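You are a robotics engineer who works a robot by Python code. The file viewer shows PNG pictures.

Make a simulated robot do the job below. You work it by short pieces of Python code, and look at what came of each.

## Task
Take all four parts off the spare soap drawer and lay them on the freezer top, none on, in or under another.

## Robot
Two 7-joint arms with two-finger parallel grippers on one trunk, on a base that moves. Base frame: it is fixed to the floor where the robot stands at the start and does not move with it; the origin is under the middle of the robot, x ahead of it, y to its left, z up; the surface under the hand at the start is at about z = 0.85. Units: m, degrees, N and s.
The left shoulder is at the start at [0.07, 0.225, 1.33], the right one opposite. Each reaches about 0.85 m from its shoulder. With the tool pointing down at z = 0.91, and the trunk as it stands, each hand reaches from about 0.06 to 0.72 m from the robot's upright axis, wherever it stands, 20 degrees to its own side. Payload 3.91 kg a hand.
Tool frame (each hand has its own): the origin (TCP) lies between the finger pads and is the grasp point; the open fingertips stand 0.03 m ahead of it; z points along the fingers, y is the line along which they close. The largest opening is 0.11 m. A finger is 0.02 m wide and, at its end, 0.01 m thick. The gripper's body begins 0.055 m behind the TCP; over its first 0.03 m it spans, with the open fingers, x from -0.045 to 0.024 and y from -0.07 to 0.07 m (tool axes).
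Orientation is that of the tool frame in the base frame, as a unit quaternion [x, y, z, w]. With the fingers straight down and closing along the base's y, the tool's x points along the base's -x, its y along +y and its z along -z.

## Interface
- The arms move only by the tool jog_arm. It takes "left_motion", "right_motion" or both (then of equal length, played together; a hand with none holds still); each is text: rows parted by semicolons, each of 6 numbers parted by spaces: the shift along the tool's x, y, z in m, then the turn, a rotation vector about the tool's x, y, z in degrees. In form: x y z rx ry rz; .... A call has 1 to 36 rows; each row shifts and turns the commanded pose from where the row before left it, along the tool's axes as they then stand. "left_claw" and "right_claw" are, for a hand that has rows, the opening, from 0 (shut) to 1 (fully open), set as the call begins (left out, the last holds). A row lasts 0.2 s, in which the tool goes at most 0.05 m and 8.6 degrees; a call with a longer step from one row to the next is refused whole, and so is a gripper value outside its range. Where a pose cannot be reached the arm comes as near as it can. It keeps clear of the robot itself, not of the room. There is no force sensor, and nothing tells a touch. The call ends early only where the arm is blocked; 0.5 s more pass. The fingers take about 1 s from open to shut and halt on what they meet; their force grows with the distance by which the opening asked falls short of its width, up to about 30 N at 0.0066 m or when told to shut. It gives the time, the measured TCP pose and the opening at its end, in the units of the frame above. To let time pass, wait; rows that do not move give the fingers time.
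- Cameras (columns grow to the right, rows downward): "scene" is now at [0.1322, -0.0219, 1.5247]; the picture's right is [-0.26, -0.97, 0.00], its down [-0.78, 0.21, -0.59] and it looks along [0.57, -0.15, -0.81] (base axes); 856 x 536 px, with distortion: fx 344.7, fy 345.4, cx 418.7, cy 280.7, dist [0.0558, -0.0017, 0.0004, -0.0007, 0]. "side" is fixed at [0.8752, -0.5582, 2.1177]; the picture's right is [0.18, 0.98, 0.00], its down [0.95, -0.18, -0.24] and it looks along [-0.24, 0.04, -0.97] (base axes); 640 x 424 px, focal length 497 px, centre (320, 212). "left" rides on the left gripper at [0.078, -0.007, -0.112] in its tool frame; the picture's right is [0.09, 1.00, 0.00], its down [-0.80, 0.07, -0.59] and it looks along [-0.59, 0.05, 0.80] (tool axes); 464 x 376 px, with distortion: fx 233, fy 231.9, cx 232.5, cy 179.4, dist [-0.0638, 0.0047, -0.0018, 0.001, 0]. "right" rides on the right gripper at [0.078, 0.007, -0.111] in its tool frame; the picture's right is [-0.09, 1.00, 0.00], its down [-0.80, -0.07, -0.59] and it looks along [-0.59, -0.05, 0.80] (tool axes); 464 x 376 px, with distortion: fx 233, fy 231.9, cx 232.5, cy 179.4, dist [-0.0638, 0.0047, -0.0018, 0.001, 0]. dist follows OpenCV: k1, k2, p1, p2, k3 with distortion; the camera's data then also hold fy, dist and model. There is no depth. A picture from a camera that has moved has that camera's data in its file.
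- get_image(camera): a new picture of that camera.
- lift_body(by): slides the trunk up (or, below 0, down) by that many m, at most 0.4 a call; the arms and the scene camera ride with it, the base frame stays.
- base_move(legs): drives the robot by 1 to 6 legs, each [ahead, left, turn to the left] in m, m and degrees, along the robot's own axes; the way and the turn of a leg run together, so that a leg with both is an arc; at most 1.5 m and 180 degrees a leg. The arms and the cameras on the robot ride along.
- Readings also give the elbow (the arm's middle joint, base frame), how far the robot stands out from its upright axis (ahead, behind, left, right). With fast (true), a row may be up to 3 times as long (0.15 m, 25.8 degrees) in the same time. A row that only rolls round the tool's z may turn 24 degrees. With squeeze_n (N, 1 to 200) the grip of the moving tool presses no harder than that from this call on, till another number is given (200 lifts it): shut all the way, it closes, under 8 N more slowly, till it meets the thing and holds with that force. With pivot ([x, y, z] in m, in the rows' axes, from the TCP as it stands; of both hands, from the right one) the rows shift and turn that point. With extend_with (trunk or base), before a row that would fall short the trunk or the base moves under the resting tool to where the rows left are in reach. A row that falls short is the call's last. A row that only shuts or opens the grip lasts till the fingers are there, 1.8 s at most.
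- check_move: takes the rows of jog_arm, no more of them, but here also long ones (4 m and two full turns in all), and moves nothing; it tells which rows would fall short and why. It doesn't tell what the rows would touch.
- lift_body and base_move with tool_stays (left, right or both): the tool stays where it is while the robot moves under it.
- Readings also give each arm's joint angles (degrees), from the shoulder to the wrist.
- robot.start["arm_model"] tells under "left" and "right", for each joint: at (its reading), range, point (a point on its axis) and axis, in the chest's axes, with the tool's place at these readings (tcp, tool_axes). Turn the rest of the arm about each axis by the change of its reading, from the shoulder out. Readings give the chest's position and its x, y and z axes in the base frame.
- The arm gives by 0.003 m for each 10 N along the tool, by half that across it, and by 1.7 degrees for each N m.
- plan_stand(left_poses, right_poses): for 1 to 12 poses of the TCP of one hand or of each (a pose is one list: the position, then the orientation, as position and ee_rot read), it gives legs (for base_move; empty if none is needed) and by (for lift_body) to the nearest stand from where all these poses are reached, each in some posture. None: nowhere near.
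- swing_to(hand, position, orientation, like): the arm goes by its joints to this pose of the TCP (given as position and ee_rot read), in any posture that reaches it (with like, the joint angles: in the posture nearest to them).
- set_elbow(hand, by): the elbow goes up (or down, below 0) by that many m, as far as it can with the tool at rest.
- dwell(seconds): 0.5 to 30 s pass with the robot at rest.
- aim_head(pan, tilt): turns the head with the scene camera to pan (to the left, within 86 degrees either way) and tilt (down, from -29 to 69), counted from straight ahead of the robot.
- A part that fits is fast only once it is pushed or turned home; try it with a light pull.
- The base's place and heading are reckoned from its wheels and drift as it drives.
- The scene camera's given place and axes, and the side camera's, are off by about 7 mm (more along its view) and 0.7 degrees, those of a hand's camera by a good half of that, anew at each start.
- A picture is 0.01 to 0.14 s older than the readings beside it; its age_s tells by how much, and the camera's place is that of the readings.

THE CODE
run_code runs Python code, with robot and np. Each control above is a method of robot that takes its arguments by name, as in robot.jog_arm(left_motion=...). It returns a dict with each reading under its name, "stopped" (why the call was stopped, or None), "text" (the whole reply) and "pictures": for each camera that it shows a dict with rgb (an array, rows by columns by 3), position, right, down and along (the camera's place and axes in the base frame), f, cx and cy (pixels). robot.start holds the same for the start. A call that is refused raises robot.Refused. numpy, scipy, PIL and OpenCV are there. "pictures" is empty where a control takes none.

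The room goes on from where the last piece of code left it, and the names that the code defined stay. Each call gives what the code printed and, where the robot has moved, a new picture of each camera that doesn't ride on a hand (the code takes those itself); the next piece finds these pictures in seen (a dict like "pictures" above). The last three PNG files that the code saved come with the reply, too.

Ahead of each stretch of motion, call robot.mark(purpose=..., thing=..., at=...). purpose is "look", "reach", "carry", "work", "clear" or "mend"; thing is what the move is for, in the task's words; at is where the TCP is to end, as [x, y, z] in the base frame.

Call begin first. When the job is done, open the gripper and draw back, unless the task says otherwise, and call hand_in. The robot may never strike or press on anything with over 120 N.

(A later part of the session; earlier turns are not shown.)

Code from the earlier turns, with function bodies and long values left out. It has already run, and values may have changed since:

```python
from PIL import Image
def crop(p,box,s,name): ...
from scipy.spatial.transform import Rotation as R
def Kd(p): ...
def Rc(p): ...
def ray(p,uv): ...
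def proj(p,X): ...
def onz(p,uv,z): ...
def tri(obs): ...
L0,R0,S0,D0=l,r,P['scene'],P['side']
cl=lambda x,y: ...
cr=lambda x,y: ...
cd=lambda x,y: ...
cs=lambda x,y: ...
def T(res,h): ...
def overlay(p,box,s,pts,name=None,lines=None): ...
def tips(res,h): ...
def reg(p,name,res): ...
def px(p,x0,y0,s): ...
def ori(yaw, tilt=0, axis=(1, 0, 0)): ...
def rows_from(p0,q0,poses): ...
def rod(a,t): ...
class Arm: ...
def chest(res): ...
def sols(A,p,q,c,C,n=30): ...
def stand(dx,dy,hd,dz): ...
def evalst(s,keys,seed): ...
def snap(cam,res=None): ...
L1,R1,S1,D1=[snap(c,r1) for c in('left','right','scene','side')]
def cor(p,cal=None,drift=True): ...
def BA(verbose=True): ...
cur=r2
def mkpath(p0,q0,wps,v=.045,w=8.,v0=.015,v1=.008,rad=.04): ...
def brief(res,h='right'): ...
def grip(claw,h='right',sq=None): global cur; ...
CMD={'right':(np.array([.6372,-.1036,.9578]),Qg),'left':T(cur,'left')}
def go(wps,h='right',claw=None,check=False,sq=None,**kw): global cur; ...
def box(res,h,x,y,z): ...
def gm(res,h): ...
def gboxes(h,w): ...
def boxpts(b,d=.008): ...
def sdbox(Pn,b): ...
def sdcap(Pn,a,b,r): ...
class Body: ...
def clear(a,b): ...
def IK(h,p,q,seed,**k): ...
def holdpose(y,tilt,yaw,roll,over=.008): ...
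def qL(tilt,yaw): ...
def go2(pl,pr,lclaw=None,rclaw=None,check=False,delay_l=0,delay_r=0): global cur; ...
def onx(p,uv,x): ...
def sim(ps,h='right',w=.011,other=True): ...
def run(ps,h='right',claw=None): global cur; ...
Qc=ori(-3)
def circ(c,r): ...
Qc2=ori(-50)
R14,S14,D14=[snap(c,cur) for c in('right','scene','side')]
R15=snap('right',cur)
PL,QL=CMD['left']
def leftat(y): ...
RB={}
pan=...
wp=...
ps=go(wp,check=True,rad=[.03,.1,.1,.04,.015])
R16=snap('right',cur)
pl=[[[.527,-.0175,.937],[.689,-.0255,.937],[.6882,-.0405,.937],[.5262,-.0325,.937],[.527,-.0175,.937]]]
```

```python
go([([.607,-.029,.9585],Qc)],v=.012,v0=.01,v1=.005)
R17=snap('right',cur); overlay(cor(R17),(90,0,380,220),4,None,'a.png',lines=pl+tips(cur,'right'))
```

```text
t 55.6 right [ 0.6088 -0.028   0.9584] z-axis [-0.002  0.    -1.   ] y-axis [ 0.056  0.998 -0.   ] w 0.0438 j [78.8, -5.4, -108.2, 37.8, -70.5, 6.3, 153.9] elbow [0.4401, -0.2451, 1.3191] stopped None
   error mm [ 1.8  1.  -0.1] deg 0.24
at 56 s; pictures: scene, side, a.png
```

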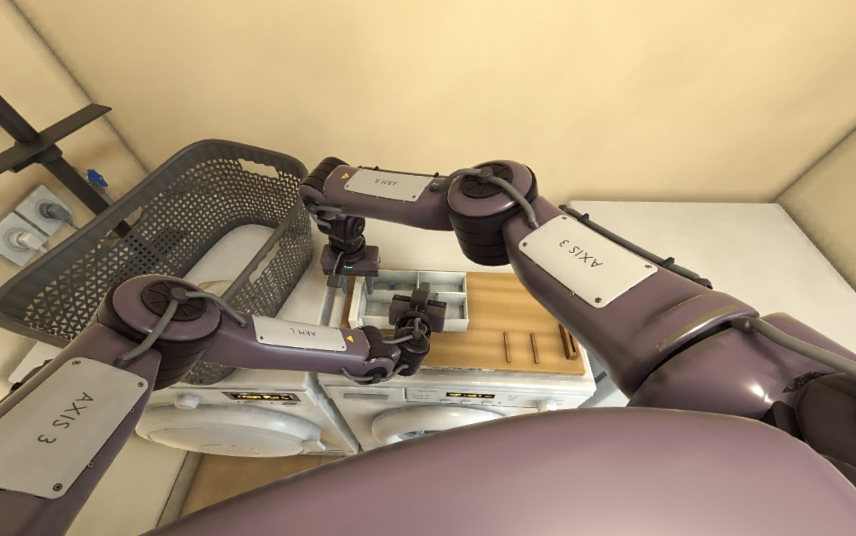

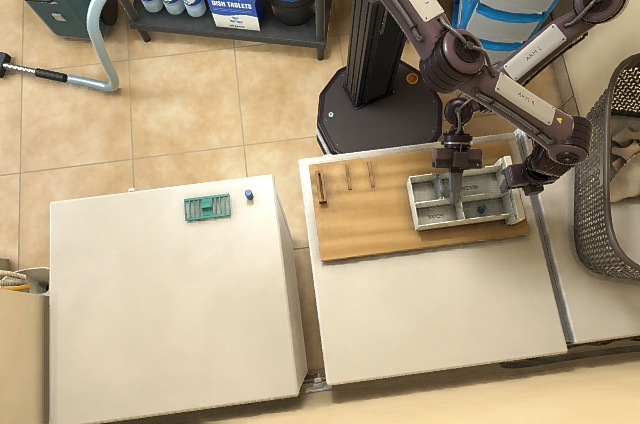

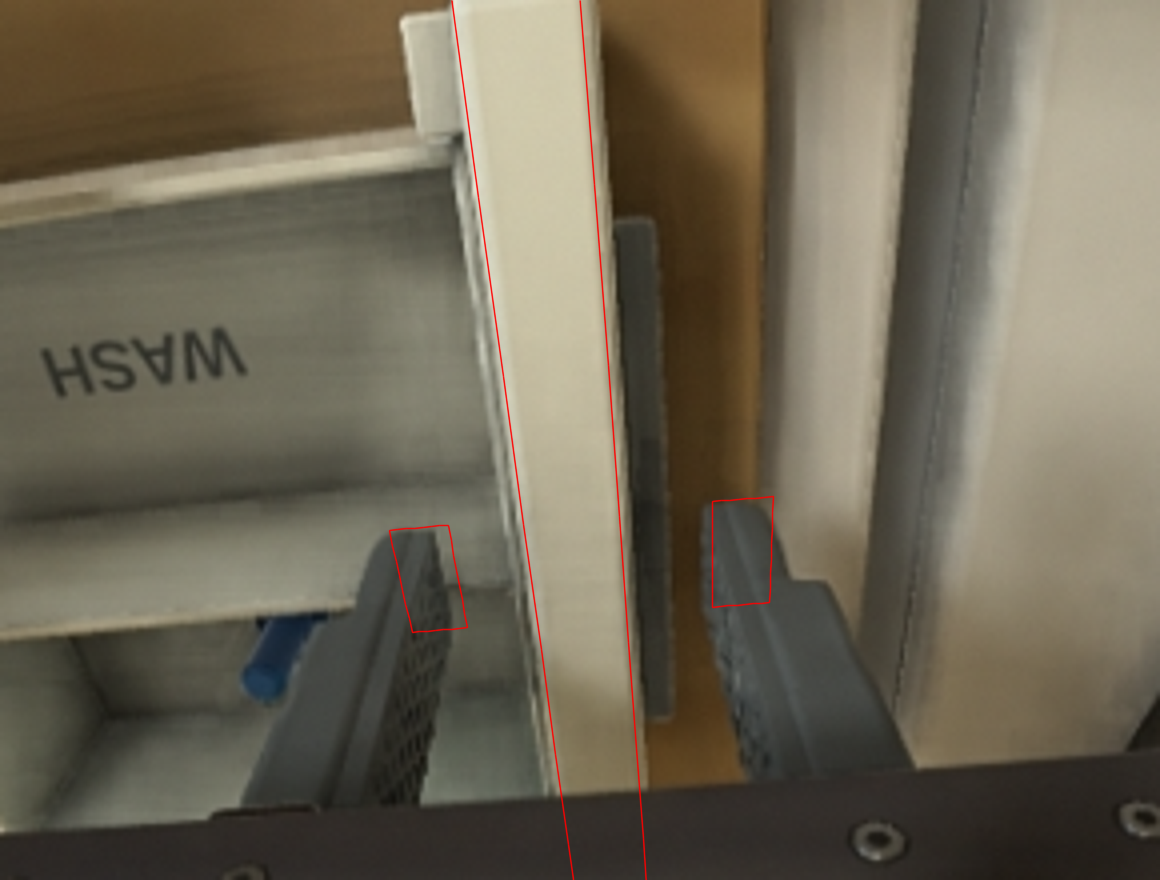

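```python
grip(0)
robot.mark(purpose='work',thing='front panel of the soap drawer',at=[.608,-.028,.98])
go([([.607,-.029,.98],Qc)],v=.005,v0=.003,v1=.005); brief(cur,'left')
R18,S18=snap('right',cur),snap('scene',cur); overlay(cor(R18),(90,0,380,220),4,None,'a.png',lines=pl+tips(cur,'right'))
Image.fromarray(np.vstack([overlay(S14,(325,250,485,345),7,None),overlay(S18,(325,250,485,345),7,None)])).save('b.png')
```

```text
t 56.8 right [ 0.6066 -0.0278  0.958 ] z-axis [-0.006  0.    -1.   ] y-axis [ 0.052  0.999 -0.   ] w 0.0171 j [78.8, -5.2, -108.1, 38.1, -70.5, 6.2, 153.7] elbow [0.4356, -0.2495, 1.3189] stopped None
t 58.1 right [ 0.609  -0.0287  0.979 ] z-axis [-0.004  0.004 -1.   ] y-axis [0.054 0.999 0.004] w 0.0171 j [81.0, -3.0, -106.0, 42.4, -72.5, 5.2, 155.0] elbow [0.4441, -0.2537, 1.3274] stopped None
   error mm [ 2.   0.3 -1. ] deg 0.34
t 58.1 left [ 0.5898 -0.177   0.943 ] z-axis [ 0.903 -0.19  -0.386] y-axis [ 0.204  0.979 -0.005] w 0.0001 j [69.4, -4.5, -135.9, 73.0, 20.0, -54.6, 108.3] elbow [0.3323, 0.1079, 1.2643] stopped None
at 58 s; pictures: scene, side, a.png, b.png
```

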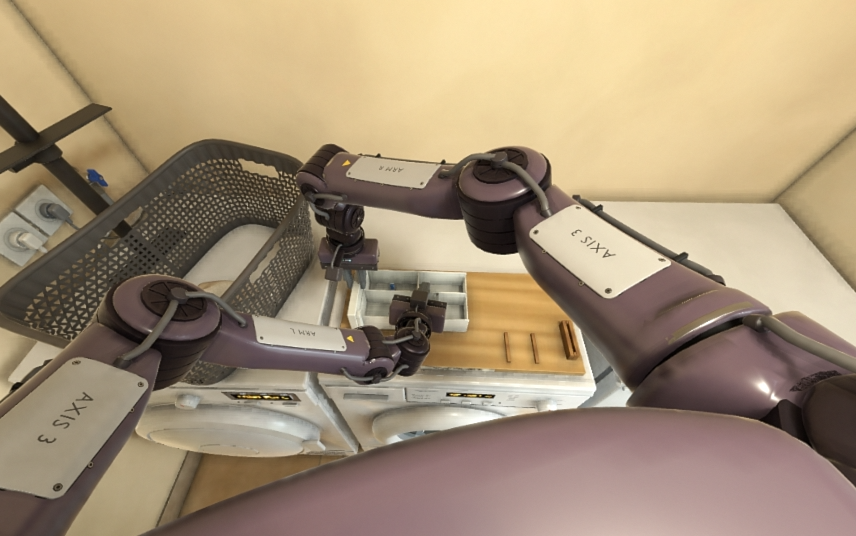

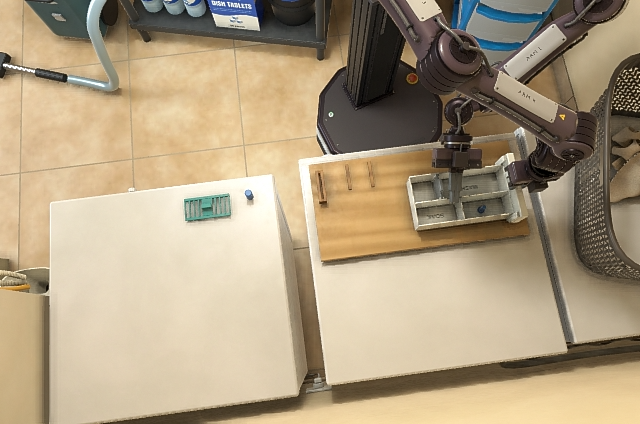

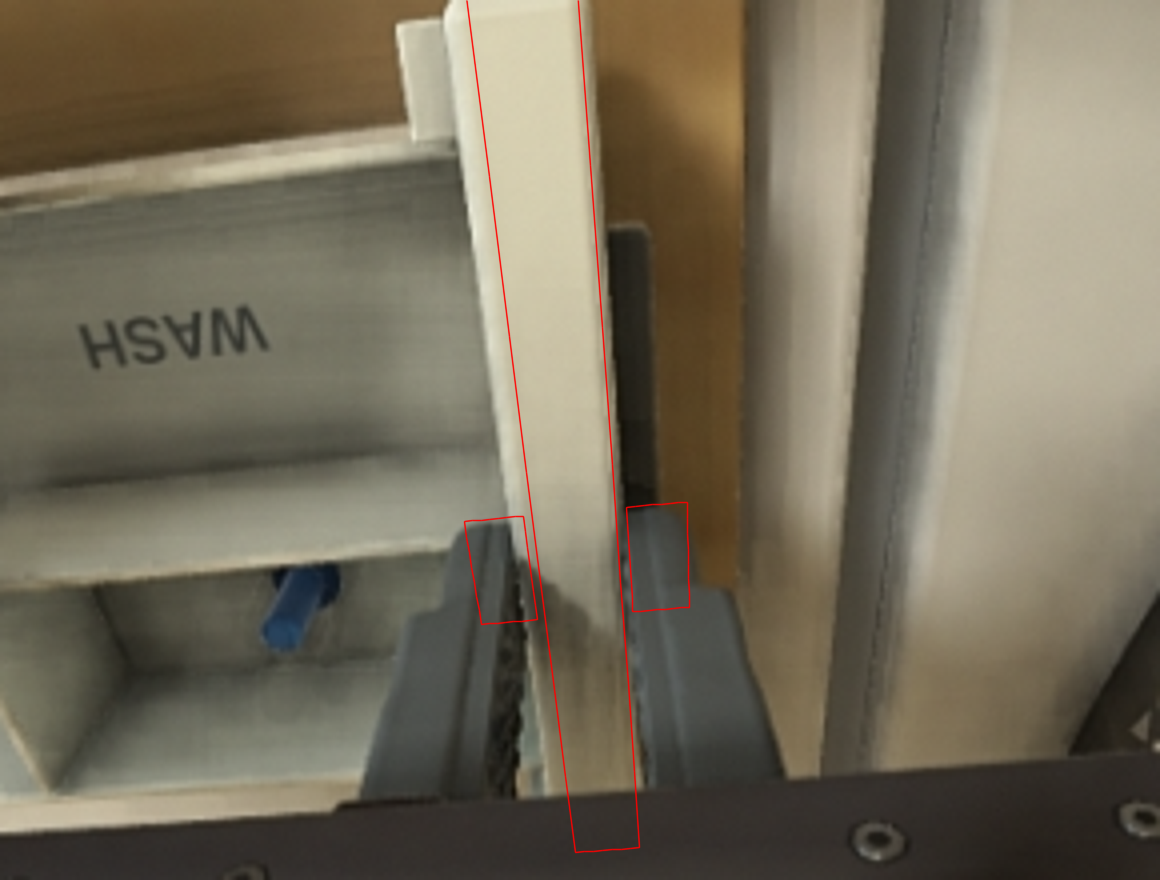

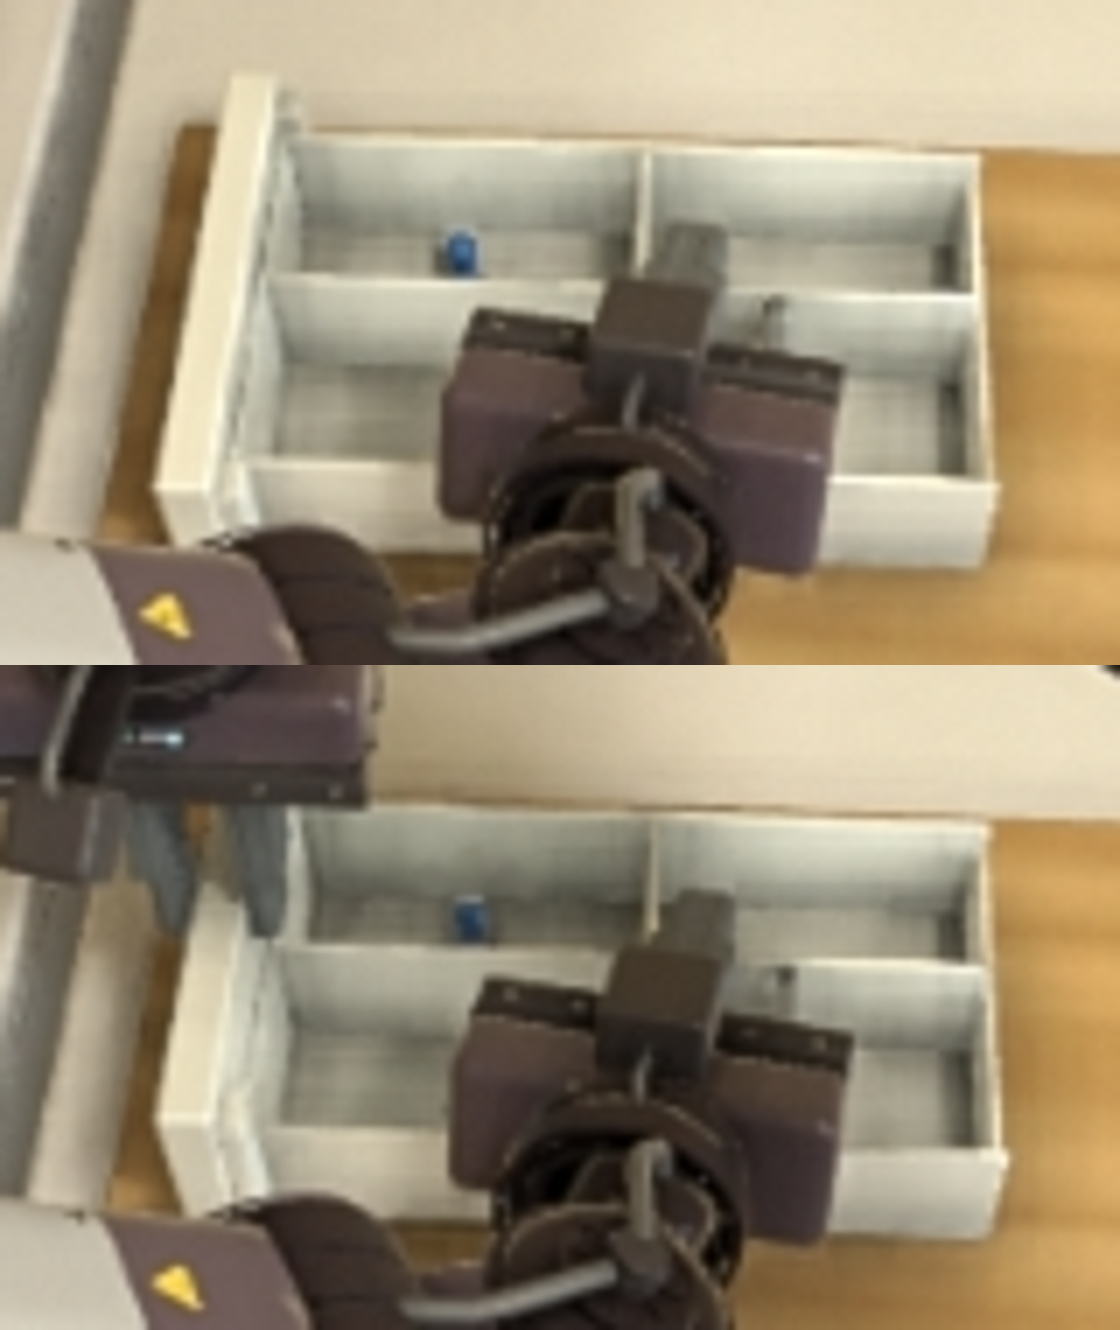

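```python
def oq(psi,th): return R.from_euler('z',psi+90,degrees=True)*R.from_euler('x',-th,degrees=True)*R.from_quat([0,1,0,0])
print(np.degrees((oq(-93,0).inv()*Qc).magnitude()))
a=px(R16,90,0,5); b=px(R17,90,0,4)
print('handle near end',tri([(cor(R16),a(783,243)[1]),(cor(R17),b(654,219)[1]),(cor(L0),cl(1325,335)[1]),(cor(L1),px(L1,10,0,8)(1402,347)[1])]))
print('handle far end',tri([(cor(R16),a(810,812)[1]),(cor(R17),b(673,718)[1]),(cor(L0),cl(1330,800)[1]),(cor(L1),px(L1,10,0,8)(1283,775)[1])]))
PANEL=np.array(((-.083,.083),(-.019,.018),(.02,.092)))
def sim(ps,h='right',w=.011,load=None,step=2):
    qj=np.array(cur[h+'_joint angles']); o='left' if h=='right' else 'right'; Ob=Body(o,*T(cur,o),cur[o+'_width'],cur[o+'_joint angles']); c,C=chest(cur)
    for i,(p,q) in enumerate(ps):
        qj,e,m,Pp=IK(h,p,q,qj,it=14,cen=.1); b=Body(h,p,q,w,qj); s=''
        if load is not None: lp=p+q.apply(boxpts(load)); s='load clear %d low %.3f'%(1000*Ob.sd(lp).min(),lp[:,2].min())
        if i%step==0 or i==len(ps)-1: print(i,p.round(3),qj.round(0),round(e,3),'clear',int(1000*clear(b,Ob)),'low',b.pts[:,2].min().round(3),'elbow',(C@Pp[3]+c).round(2),s)
Qp=oq(-65,65); Pp_=np.array([.612,-.784,.893])
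wl=[([.615,-.03,1.075],oq(-90,0)),([.68,-.13,1.11],oq(-60,18)),([.69,-.36,1.09],oq(-52,36)),([.645,-.66,1.0],oq(-60,56)),(Pp_+[0,0,.06],Qp),(Pp_+[0,0,.015],Qp)]
p0,q0=CMD['right']; up=mkpath(p0,q0,[([.607,-.029,1.03],Qc)],v=.015,v0=.008,v1=.015)
ps=up+mkpath(*up[-1],wl,rad=[.03,.08,.1,.08,.02],v0=.02,v1=.007); print(len(ps))
print(robot.check_move(right_motion=rows_from(p0,q0,ps+[(Pp_,Qp)]))['text']); sim(ps,w=.017,load=PANEL,step=1)
```

```text
0.0
handle near end (array([ 0.5612, -0.0085,  0.8958]), [array([-0.6, -1.8]), array([ 0.2, -0.2]), array([0.3, 0.6]), array([-0.2,  0.3])])
handle far end (array([ 0.6575, -0.0138,  0.9082]), [array([ 0.9, -2. ]), array([ 1.2, -0.9]), array([-0.8,  1. ]), array([-0.6,  0.2])])
28
every row is in reach
0 [ 0.607 -0.029  0.988] [  80.   -4. -102.   40.  -75.    3.  152.] 0.0 clear 67 low 0.958 elbow [ 0.44 -0.25  1.33] load clear 60 low 0.896
1 [ 0.607 -0.029  1.001] [ 81.  -3. -99.  41. -77.   0. 152.] 0.0 clear 70 low 0.971 elbow [ 0.45 -0.26  1.33] load clear 60 low 0.909
2 [ 0.607 -0.029  1.015] [ 81.  -2. -97.  42. -79.  -1. 152.] 0.0 clear 74 low 0.985 elbow [ 0.45 -0.26  1.33] load clear 60 low 0.923
3 [ 0.607 -0.029  1.03 ] [ 83.  -1. -96.  44. -81.  -1. 153.] 0.0 clear 76 low 1.0 elbow [ 0.45 -0.26  1.34] load clear 60 low 0.938
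4 [ 0.61  -0.029  1.05 ] [ 85.  -1. -96.  44. -82.   0. 152.] 0.0 clear 84 low 1.02 elbow [ 0.45 -0.26  1.35] load clear 59 low 0.958
5 [ 0.621 -0.04   1.075] [ 89.  -1. -99.  44. -84.   5. 147.] 0.001 clear 96 low 1.045 elbow [ 0.45 -0.26  1.37] load clear 42 low 0.982
6 [ 0.636 -0.062  1.086] [  93.   -2. -106.   44.  -84.    9.  140.] 0.002 clear 104 low 1.054 elbow [ 0.45 -0.26  1.39] load clear 12 low 0.991
7 [ 0.651 -0.085  1.094] [  95.   -2. -112.   44.  -84.   12.  133.] 0.001 clear 115 low 1.061 elbow [ 0.45 -0.26  1.4 ] load clear 19 low 0.999
8 [ 0.665 -0.114  1.101] [  98.    0. -117.   47.  -84.   12.  127.] 0.0 clear 123 low 1.067 elbow [ 0.45 -0.27  1.41] load clear 41 low 1.006
9 [ 0.677 -0.154  1.105] [ 100.    5. -120.   55.  -83.    9.  123.] 0.0 clear 129 low 1.07 elbow [ 0.46 -0.3   1.42] load clear 62 low 1.011
10 [ 0.683 -0.199  1.104] [ 102.   11. -122.   63.  -81.    4.  122.] 0.0 clear 138 low 1.069 elbow [ 0.46 -0.33  1.43] load clear 92 low 1.012
11 [ 0.685 -0.243  1.1  ] [ 104.   18. -124.   70.  -80.   -1.  122.] 0.0 clear 138 low 1.065 elbow [ 0.46 -0.36  1.44] load clear 124 low 1.009
12 [ 0.687 -0.288  1.096] [ 104.   24. -125.   76.  -79.   -7.  120.] 0.0 clear 142 low 1.061 elbow [ 0.46 -0.4   1.44] load clear 157 low 1.007
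13 [ 0.686 -0.332  1.09 ] [ 104.   30. -126.   81.  -79.  -13.  119.] 0.0 clear 157 low 1.055 elbow [ 0.46 -0.43  1.44] load clear 188 low 1.003
14 [ 0.684 -0.376  1.082] [ 103.   36. -127.   84.  -79.  -20.  117.] 0.0 clear 169 low 1.047 elbow [ 0.45 -0.46  1.43] load clear 215 low 0.997
15 [ 0.68  -0.419  1.072] [ 101.   42. -126.   86.  -78.  -27.  114.] 0.0 clear 185 low 1.037 elbow [ 0.44 -0.49  1.42] load clear 241 low 0.989
16 [ 0.675 -0.462  1.059] [  98.   48. -124.   87.  -77.  -34.  112.] 0.0 clear 197 low 1.025 elbow [ 0.43 -0.52  1.4 ] load clear 269 low 0.979
17 [ 0.668 -0.504  1.047] [  94.   55. -122.   87.  -75.  -40.  108.] 0.0 clear 209 low 1.013 elbow [ 0.41 -0.54  1.39] load clear 301 low 0.969
18 [ 0.662 -0.546  1.034] [  90.   60. -118.   87.  -71.  -46.  102.] 0.0 clear 219 low 1.0 elbow [ 0.39 -0.57  1.37] load clear 337 low 0.959
19 [ 0.656 -0.589  1.021] [  84.   66. -115.   86.  -64.  -51.   95.] 0.0 clear 235 low 0.988 elbow [ 0.37 -0.58  1.36] load clear 375 low 0.949
20 [ 0.649 -0.631  1.008] [  79.   70. -113.   84.  -55.  -54.   87.] 0.0 clear 256 low 0.976 elbow [ 0.35 -0.6   1.35] load clear 414 low 0.939
21 [ 0.64  -0.673  0.994] [  73.   73. -111.   81.  -45.  -56.   80.] 0.0 clear 280 low 0.962 elbow [ 0.34 -0.61  1.34] load clear 452 low 0.929
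22 [ 0.631 -0.714  0.98 ] [  68.   74. -110.   77.  -35.  -56.   75.] 0.0 clear 306 low 0.949 elbow [ 0.33 -0.61  1.34] load clear 490 low 0.918
23 [ 0.62  -0.754  0.964] [  61.   74. -109.   71.  -27.  -55.   72.] 0.0 clear 334 low 0.934 elbow [ 0.32 -0.61  1.33] load clear 530 low 0.906
24 [ 0.613 -0.781  0.946] [  55.   71. -107.   65.  -22.  -54.   71.] 0.0 clear 346 low 0.917 elbow [ 0.33 -0.61  1.31] load clear 558 low 0.891
25 [ 0.612 -0.784  0.927] [  50.   68. -104.   60.  -20.  -53.   70.] 0.0 clear 346 low 0.897 elbow [ 0.33 -0.6   1.3 ] load clear 563 low 0.872
26 [ 0.612 -0.784  0.915] [  47.   66. -101.   57.  -18.  -52.   69.] 0.0 clear 345 low 0.886 elbow [ 0.33 -0.6   1.28] load clear 565 low 0.860
27 [ 0.612 -0.784  0.908] [ 45.  65. -99.  55. -17. -52.  68.] 0.0 clear 344 low 0.879 elbow [ 0.33 -0.59  1.28] load clear 566 low 0.853
at 58 s; pictures: scene, side
```

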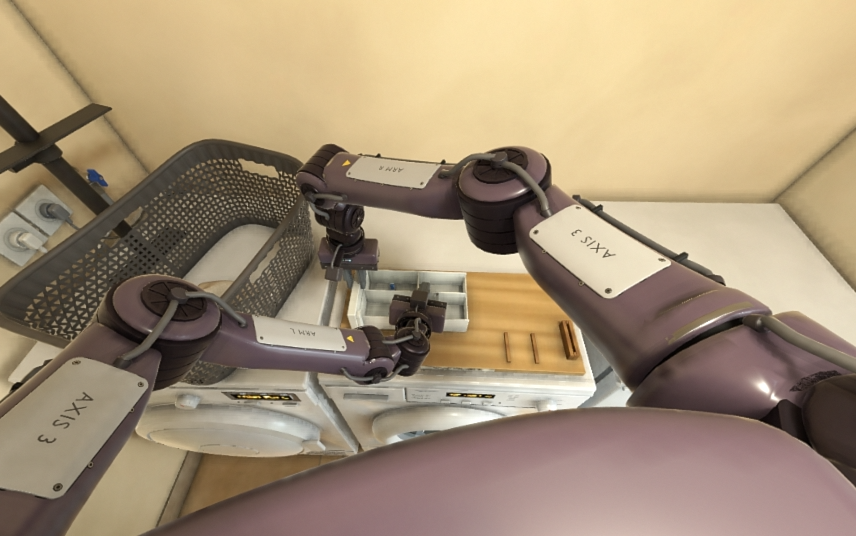

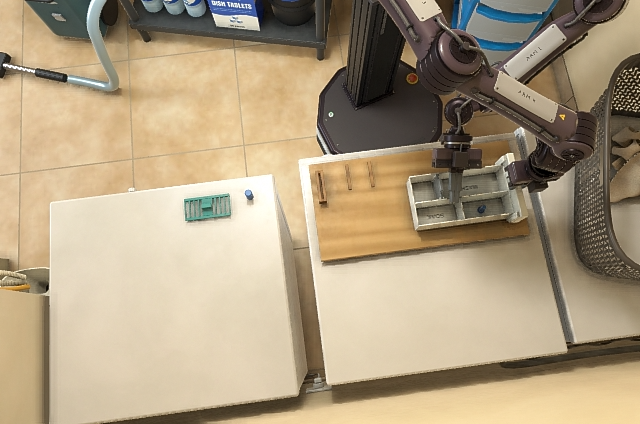

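```python
robot.mark(purpose='work',thing='front panel of the soap drawer',at=[.607,-.029,1.035])
go([([.607,-.029,1.035],Qc)],v=.014,v0=.008,v1=.014); brief(cur,'left')
R19,S19,D19,L19=[snap(c,cur) for c in('right','scene','side','left')]
pb=box(cur,'right',(-.081,.081),(-.0087,.0087),(.02,.09))
Image.fromarray(np.hstack([overlay(cor(S19),(300,235,420,345),7,None,lines=pb),overlay(cor(D19),(450,125,570,235),7,None,lines=pb)])).save('a.png')
overlay(cor(R19),(60,0,400,220),4,None,'b.png',lines=pb); overlay(cor(L19),(200,80,464,260),5,None,'c.png',lines=pb)
lean=lambda d:R.from_euler('y',-d,degrees=True)
wl=[([.63,-.028,1.095],lean(8)*oq(-91,0)),([.705,-.12,1.13],lean(10)*oq(-68,17)),([.70,-.36,1.095],lean(3)*oq(-54,36)),([.645,-.66,1.0],oq(-60,56)),(Pp_+[0,0,.06],Qp),(Pp_+[0,0,.018],Qp)]
ps=go(wl,check=True,rad=[.03,.08,.1,.08,.02],v0=.02,v1=.007); sim(ps[:12],w=.017,load=PANEL,step=1)
```

```text
t 60.2 right [ 0.6084 -0.0288  1.0336] z-axis [-0.004  0.    -1.   ] y-axis [ 0.052  0.999 -0.   ] w 0.0171 j [86.9, -0.8, -104.2, 48.6, -77.2, 7.0, 158.0] elbow [0.4533, -0.2663, 1.3605] stopped None
   error mm [ 1.4  0.2 -1.4] deg 0.23
t 60.2 left [ 0.5898 -0.1771  0.943 ] z-axis [ 0.903 -0.19  -0.386] y-axis [ 0.204  0.979 -0.005] w 0.0001 j [69.3, -4.5, -136.0, 72.8, 20.0, -54.5, 108.3] elbow [0.3298, 0.1033, 1.2628] stopped None
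24 rows: every row is in reach
0 [ 0.614 -0.029  1.054] [  88.   -0. -102.   49.  -78.    4.  157.] 0.0 clear 88 low 1.023 elbow [ 0.45 -0.27  1.37] load clear 62 low 0.958
1 [ 0.628 -0.031  1.084] [  91.    1. -101.   52.  -80.    1.  157.] 0.0 clear 111 low 1.053 elbow [ 0.46 -0.27  1.38] load clear 61 low 0.983
2 [ 0.651 -0.053  1.105] [  94.    1. -104.   50.  -82.    2.  149.] 0.0 clear 130 low 1.072 elbow [ 0.46 -0.27  1.4 ] load clear 40 low 0.999
3 [ 0.671 -0.079  1.114] [  96.   -0. -109.   47.  -83.    3.  141.] 0.0 clear 147 low 1.08 elbow [ 0.45 -0.27  1.41] load clear 55 low 1.008
4 [ 0.689 -0.111  1.121] [  98.    1. -113.   47.  -83.    2.  134.] 0.0 clear 158 low 1.086 elbow [ 0.45 -0.27  1.42] load clear 73 low 1.016
5 [ 0.701 -0.154  1.123] [ 100.    6. -116.   54.  -83.   -0.  130.] 0.0 clear 163 low 1.087 elbow [ 0.46 -0.3   1.43] load clear 83 low 1.020
6 [ 0.703 -0.199  1.119] [ 101.   12. -119.   62.  -82.   -3.  128.] 0.0 clear 160 low 1.082 elbow [ 0.46 -0.33  1.43] load clear 103 low 1.018
7 [ 0.702 -0.243  1.112] [ 102.   18. -121.   69.  -81.   -7.  127.] 0.0 clear 154 low 1.076 elbow [ 0.47 -0.36  1.44] load clear 137 low 1.015
8 [ 0.701 -0.287  1.105] [ 103.   24. -123.   75.  -80.  -11.  124.] 0.0 clear 153 low 1.069 elbow [ 0.46 -0.4   1.44] load clear 163 low 1.011
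9 [ 0.699 -0.331  1.097] [ 103.   30. -124.   79.  -80.  -16.  122.] 0.0 clear 164 low 1.061 elbow [ 0.46 -0.43  1.43] load clear 193 low 1.007
10 [ 0.694 -0.375  1.087] [ 102.   36. -125.   82.  -79.  -22.  119.] 0.0 clear 175 low 1.052 elbow [ 0.45 -0.46  1.42] load clear 224 low 1.000
11 [ 0.689 -0.418  1.076] [ 100.   42. -125.   85.  -78.  -28.  116.] 0.0 clear 188 low 1.041 elbow [ 0.44 -0.49  1.41] load clear 249 low 0.992
at 60 s; pictures: scene, side, a.png, b.png, c.png
```

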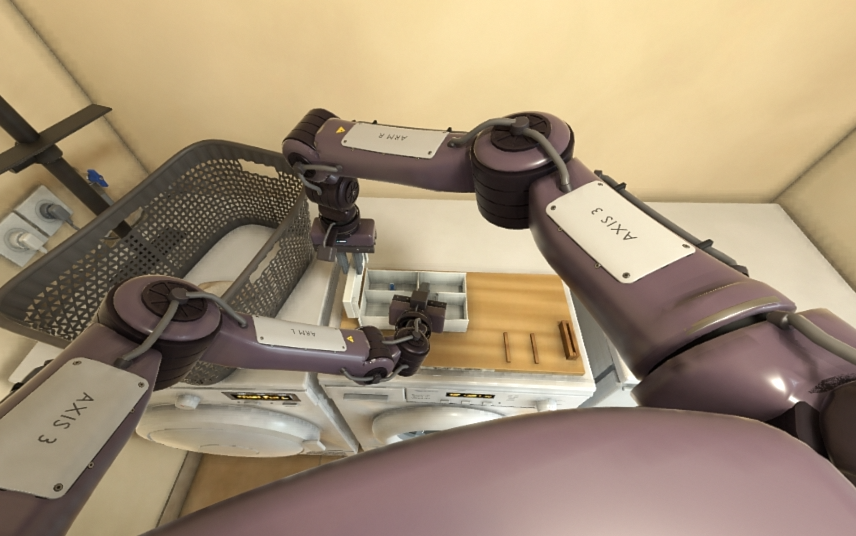

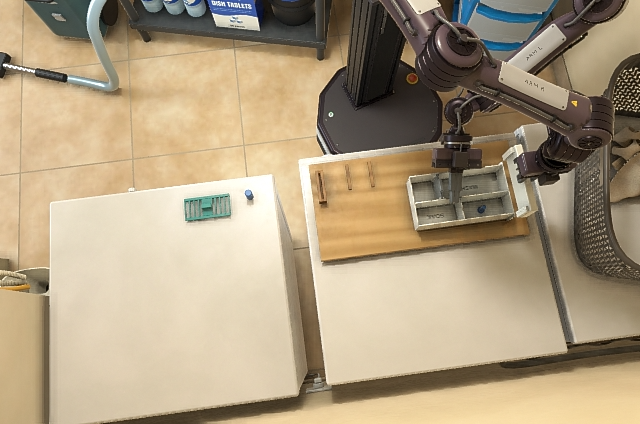

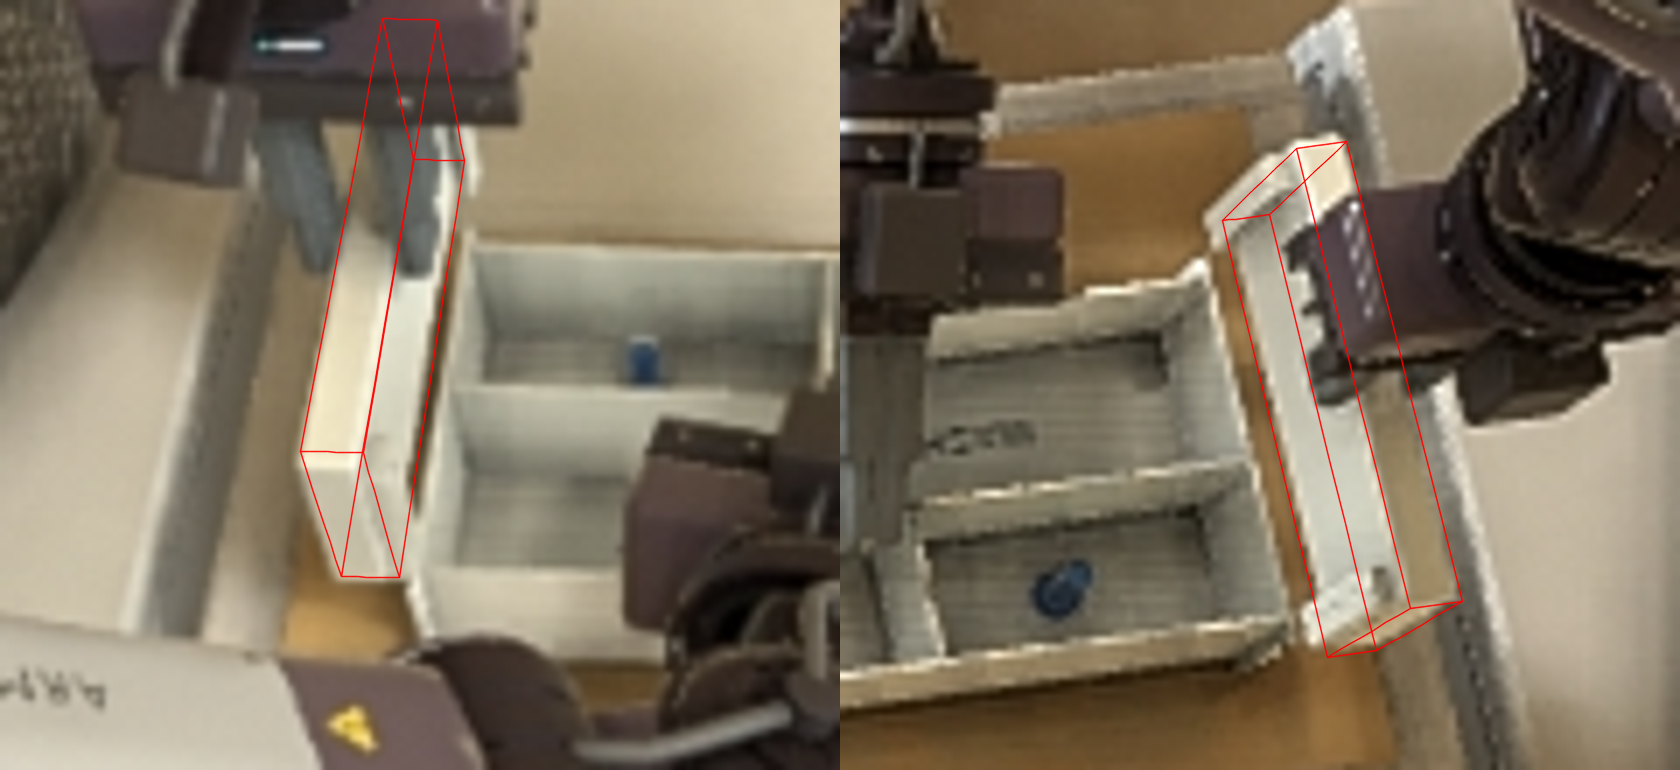

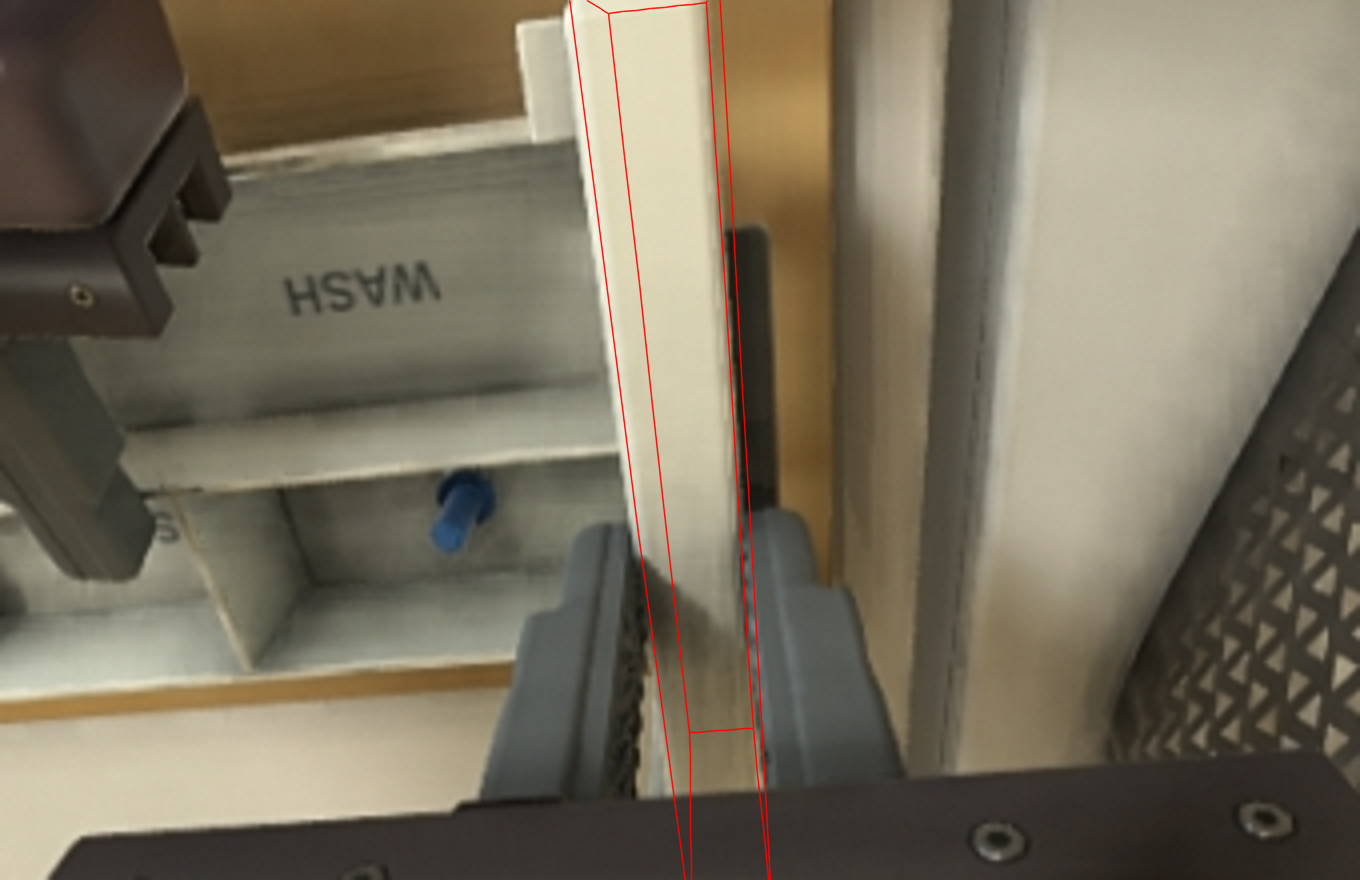

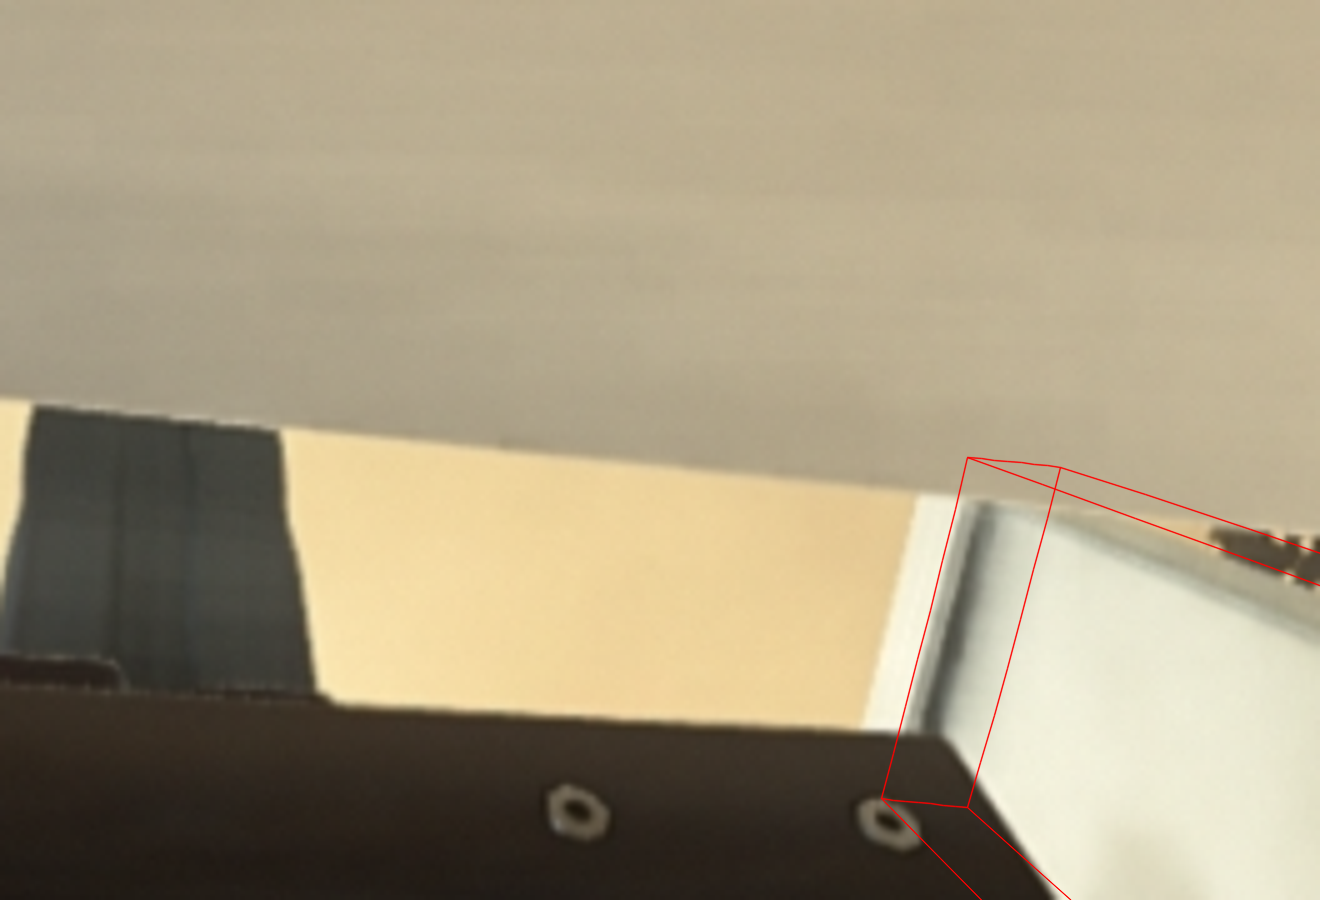

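```python
robot.mark(purpose='carry',thing='front panel of the soap drawer',at=[.612,-.784,.892])
wl[-1]=(Pp_+[0,0,.005],Qp)
go(wl,rad=[.03,.08,.1,.08,.02],v0=.02,v1=.004); brief(cur,'left')
R20,S20,D20=[snap(c,cur) for c in('right','scene','side')]
pb=box(cur,'right',(-.081,.081),(-.0087,.0087),(.02,.09))
overlay(cor(R20),(0,0,464,260),3,None,'a.png',lines=pb)
Image.fromarray(np.hstack([overlay(cor(S20),(610,240,770,380),5,None,lines=pb),overlay(cor(D20),(160,160,320,300),5,None,lines=pb)])).save('b.png')
```

```text
t 66.5 right [ 0.6114 -0.785   0.8974] z-axis [ 0.381 -0.823 -0.422] y-axis [-0.179  0.382 -0.907] w 0.0171 j [56.2, 60.2, -120.6, 52.4, -25.3, -48.1, 85.8] elbow [0.3592, -0.5769, 1.285] stopped None
   error mm [-0.6 -1.  -0.6] deg 0.17
t 66.5 left [ 0.5898 -0.1771  0.943 ] z-axis [ 0.904 -0.187 -0.384] y-axis [ 0.202  0.979 -0.002] w 0.0001 j [69.1, -4.4, -136.3, 72.4, 20.2, -54.3, 108.5] elbow [0.3302, 0.105, 1.2627] stopped None
at 67 s; pictures: scene, side, a.png, b.png
```

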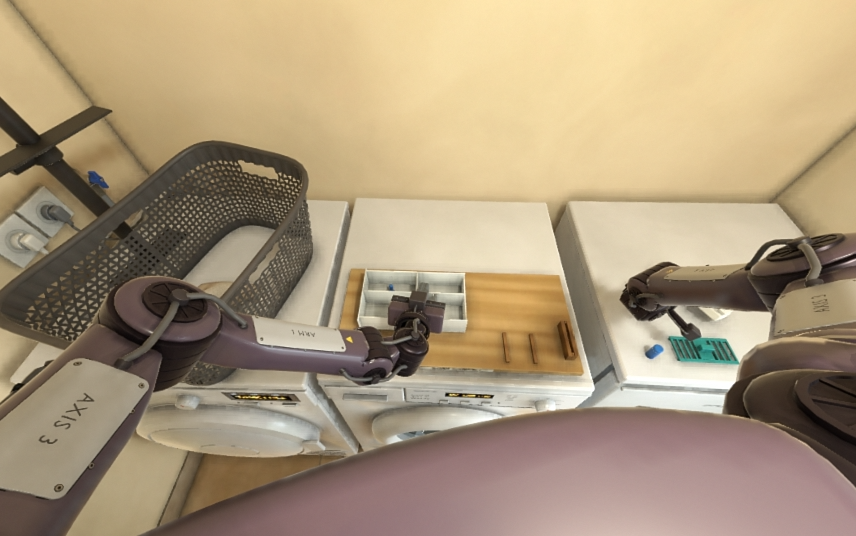

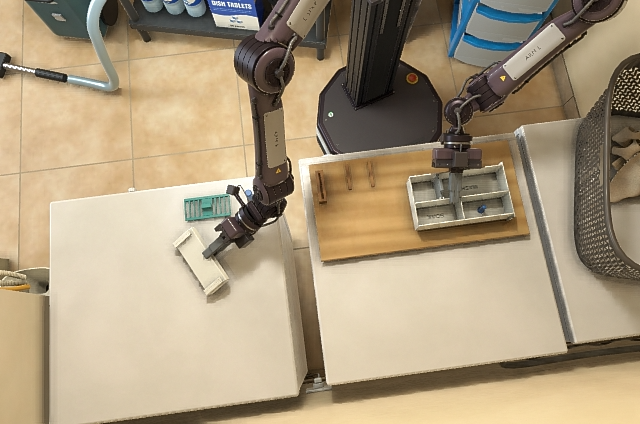

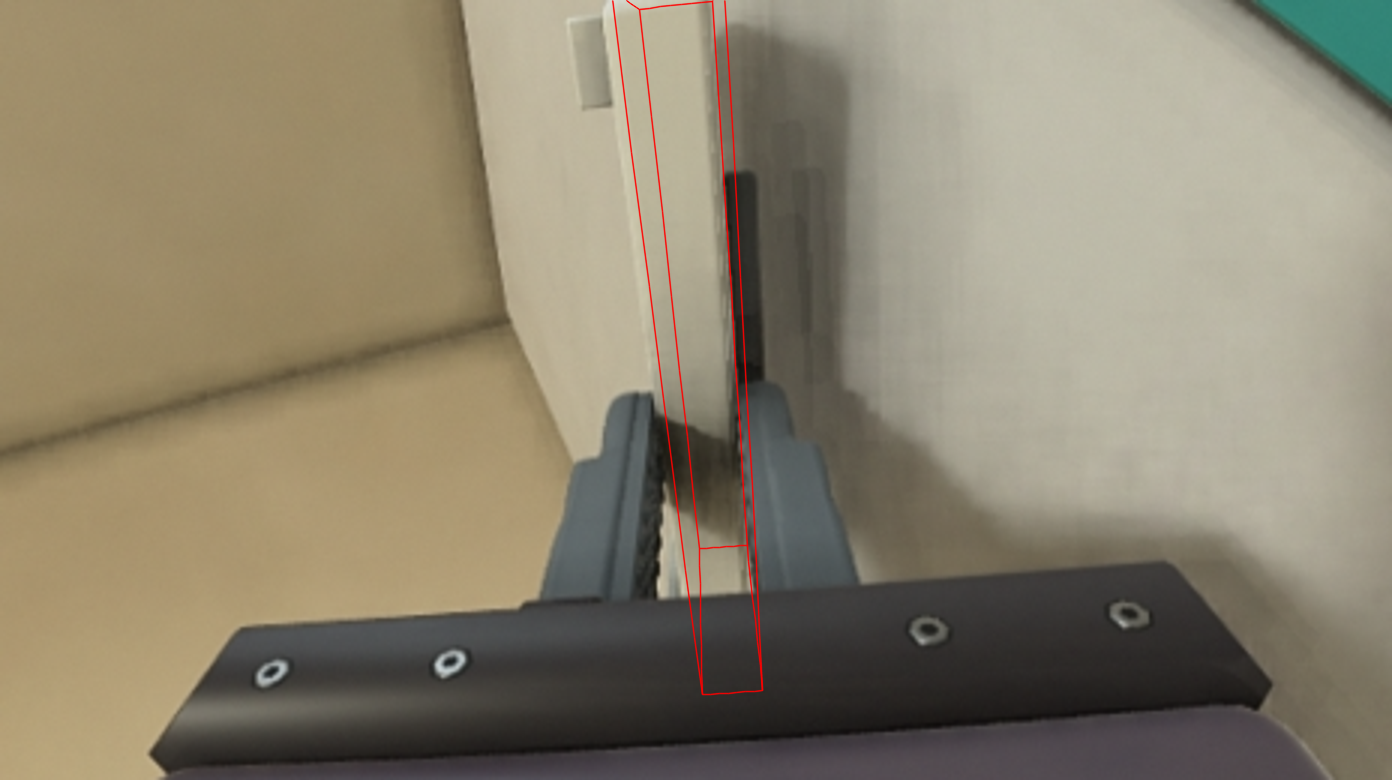

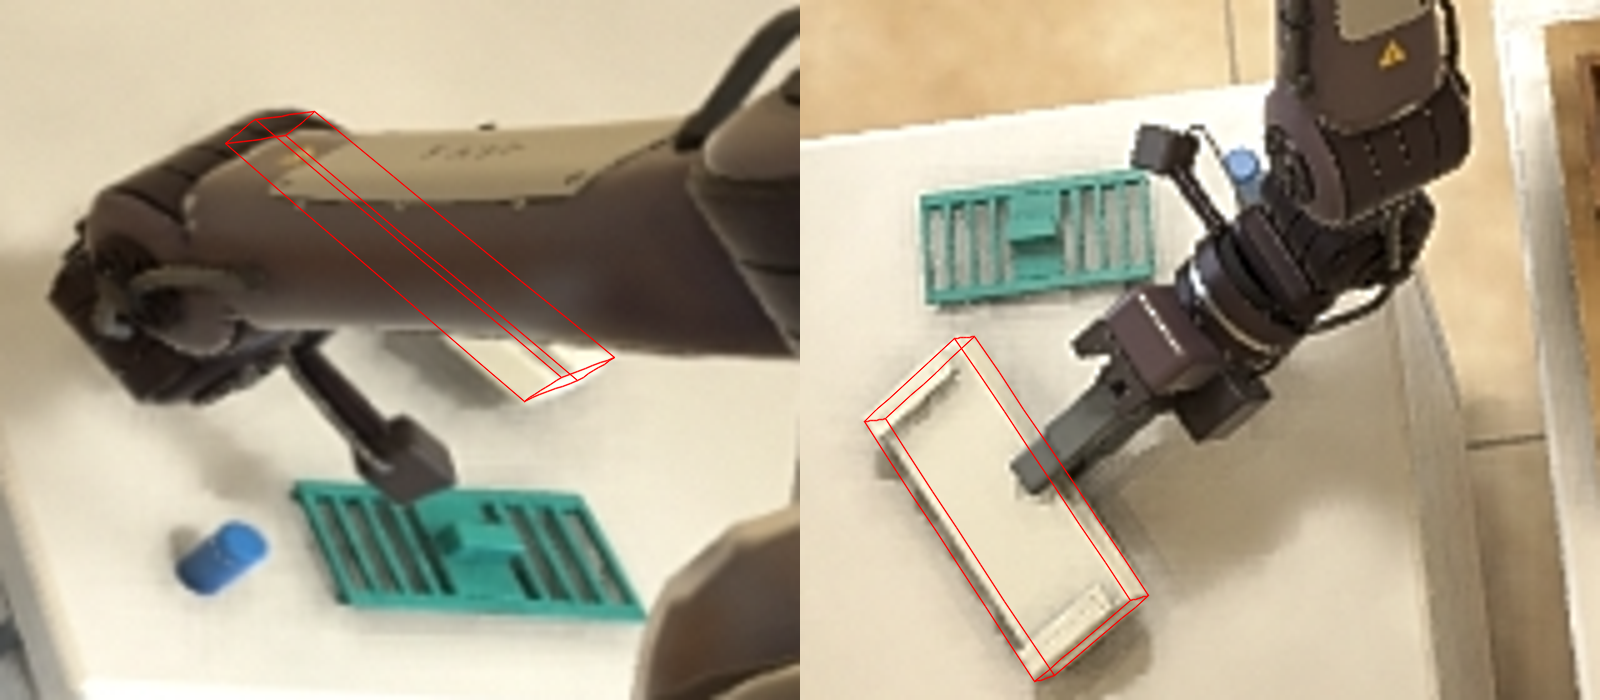

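```python
go([([.612,-.784,.892],Qp)],v=.004,v0=.004,v1=.002)
robot.mark(purpose='clear',thing='front panel of the soap drawer',at=[.60,-.757,.893])
grip(.44)
R21=snap('right',cur); overlay(cor(R21),(100,0,400,220),4,None,'a.png')
```

```text
t 67.4 right [ 0.6124 -0.7848  0.8915] z-axis [ 0.381 -0.824 -0.42 ] y-axis [-0.179  0.381 -0.907] w 0.0171 j [54.8, 58.9, -120.2, 50.3, -25.0, -47.4, 86.1] elbow [0.3623, -0.5694, 1.275] stopped None
   error mm [ 0.4 -0.8 -0.5] deg 0.23
t 68.4 right [ 0.6125 -0.7846  0.8917] z-axis [ 0.381 -0.823 -0.422] y-axis [-0.179  0.382 -0.907] w 0.0484 j [54.8, 59.0, -120.1, 50.4, -25.1, -47.3, 86.0] elbow [0.3623, -0.5694, 1.275] stopped None
at 68 s; pictures: scene, side, a.png
```

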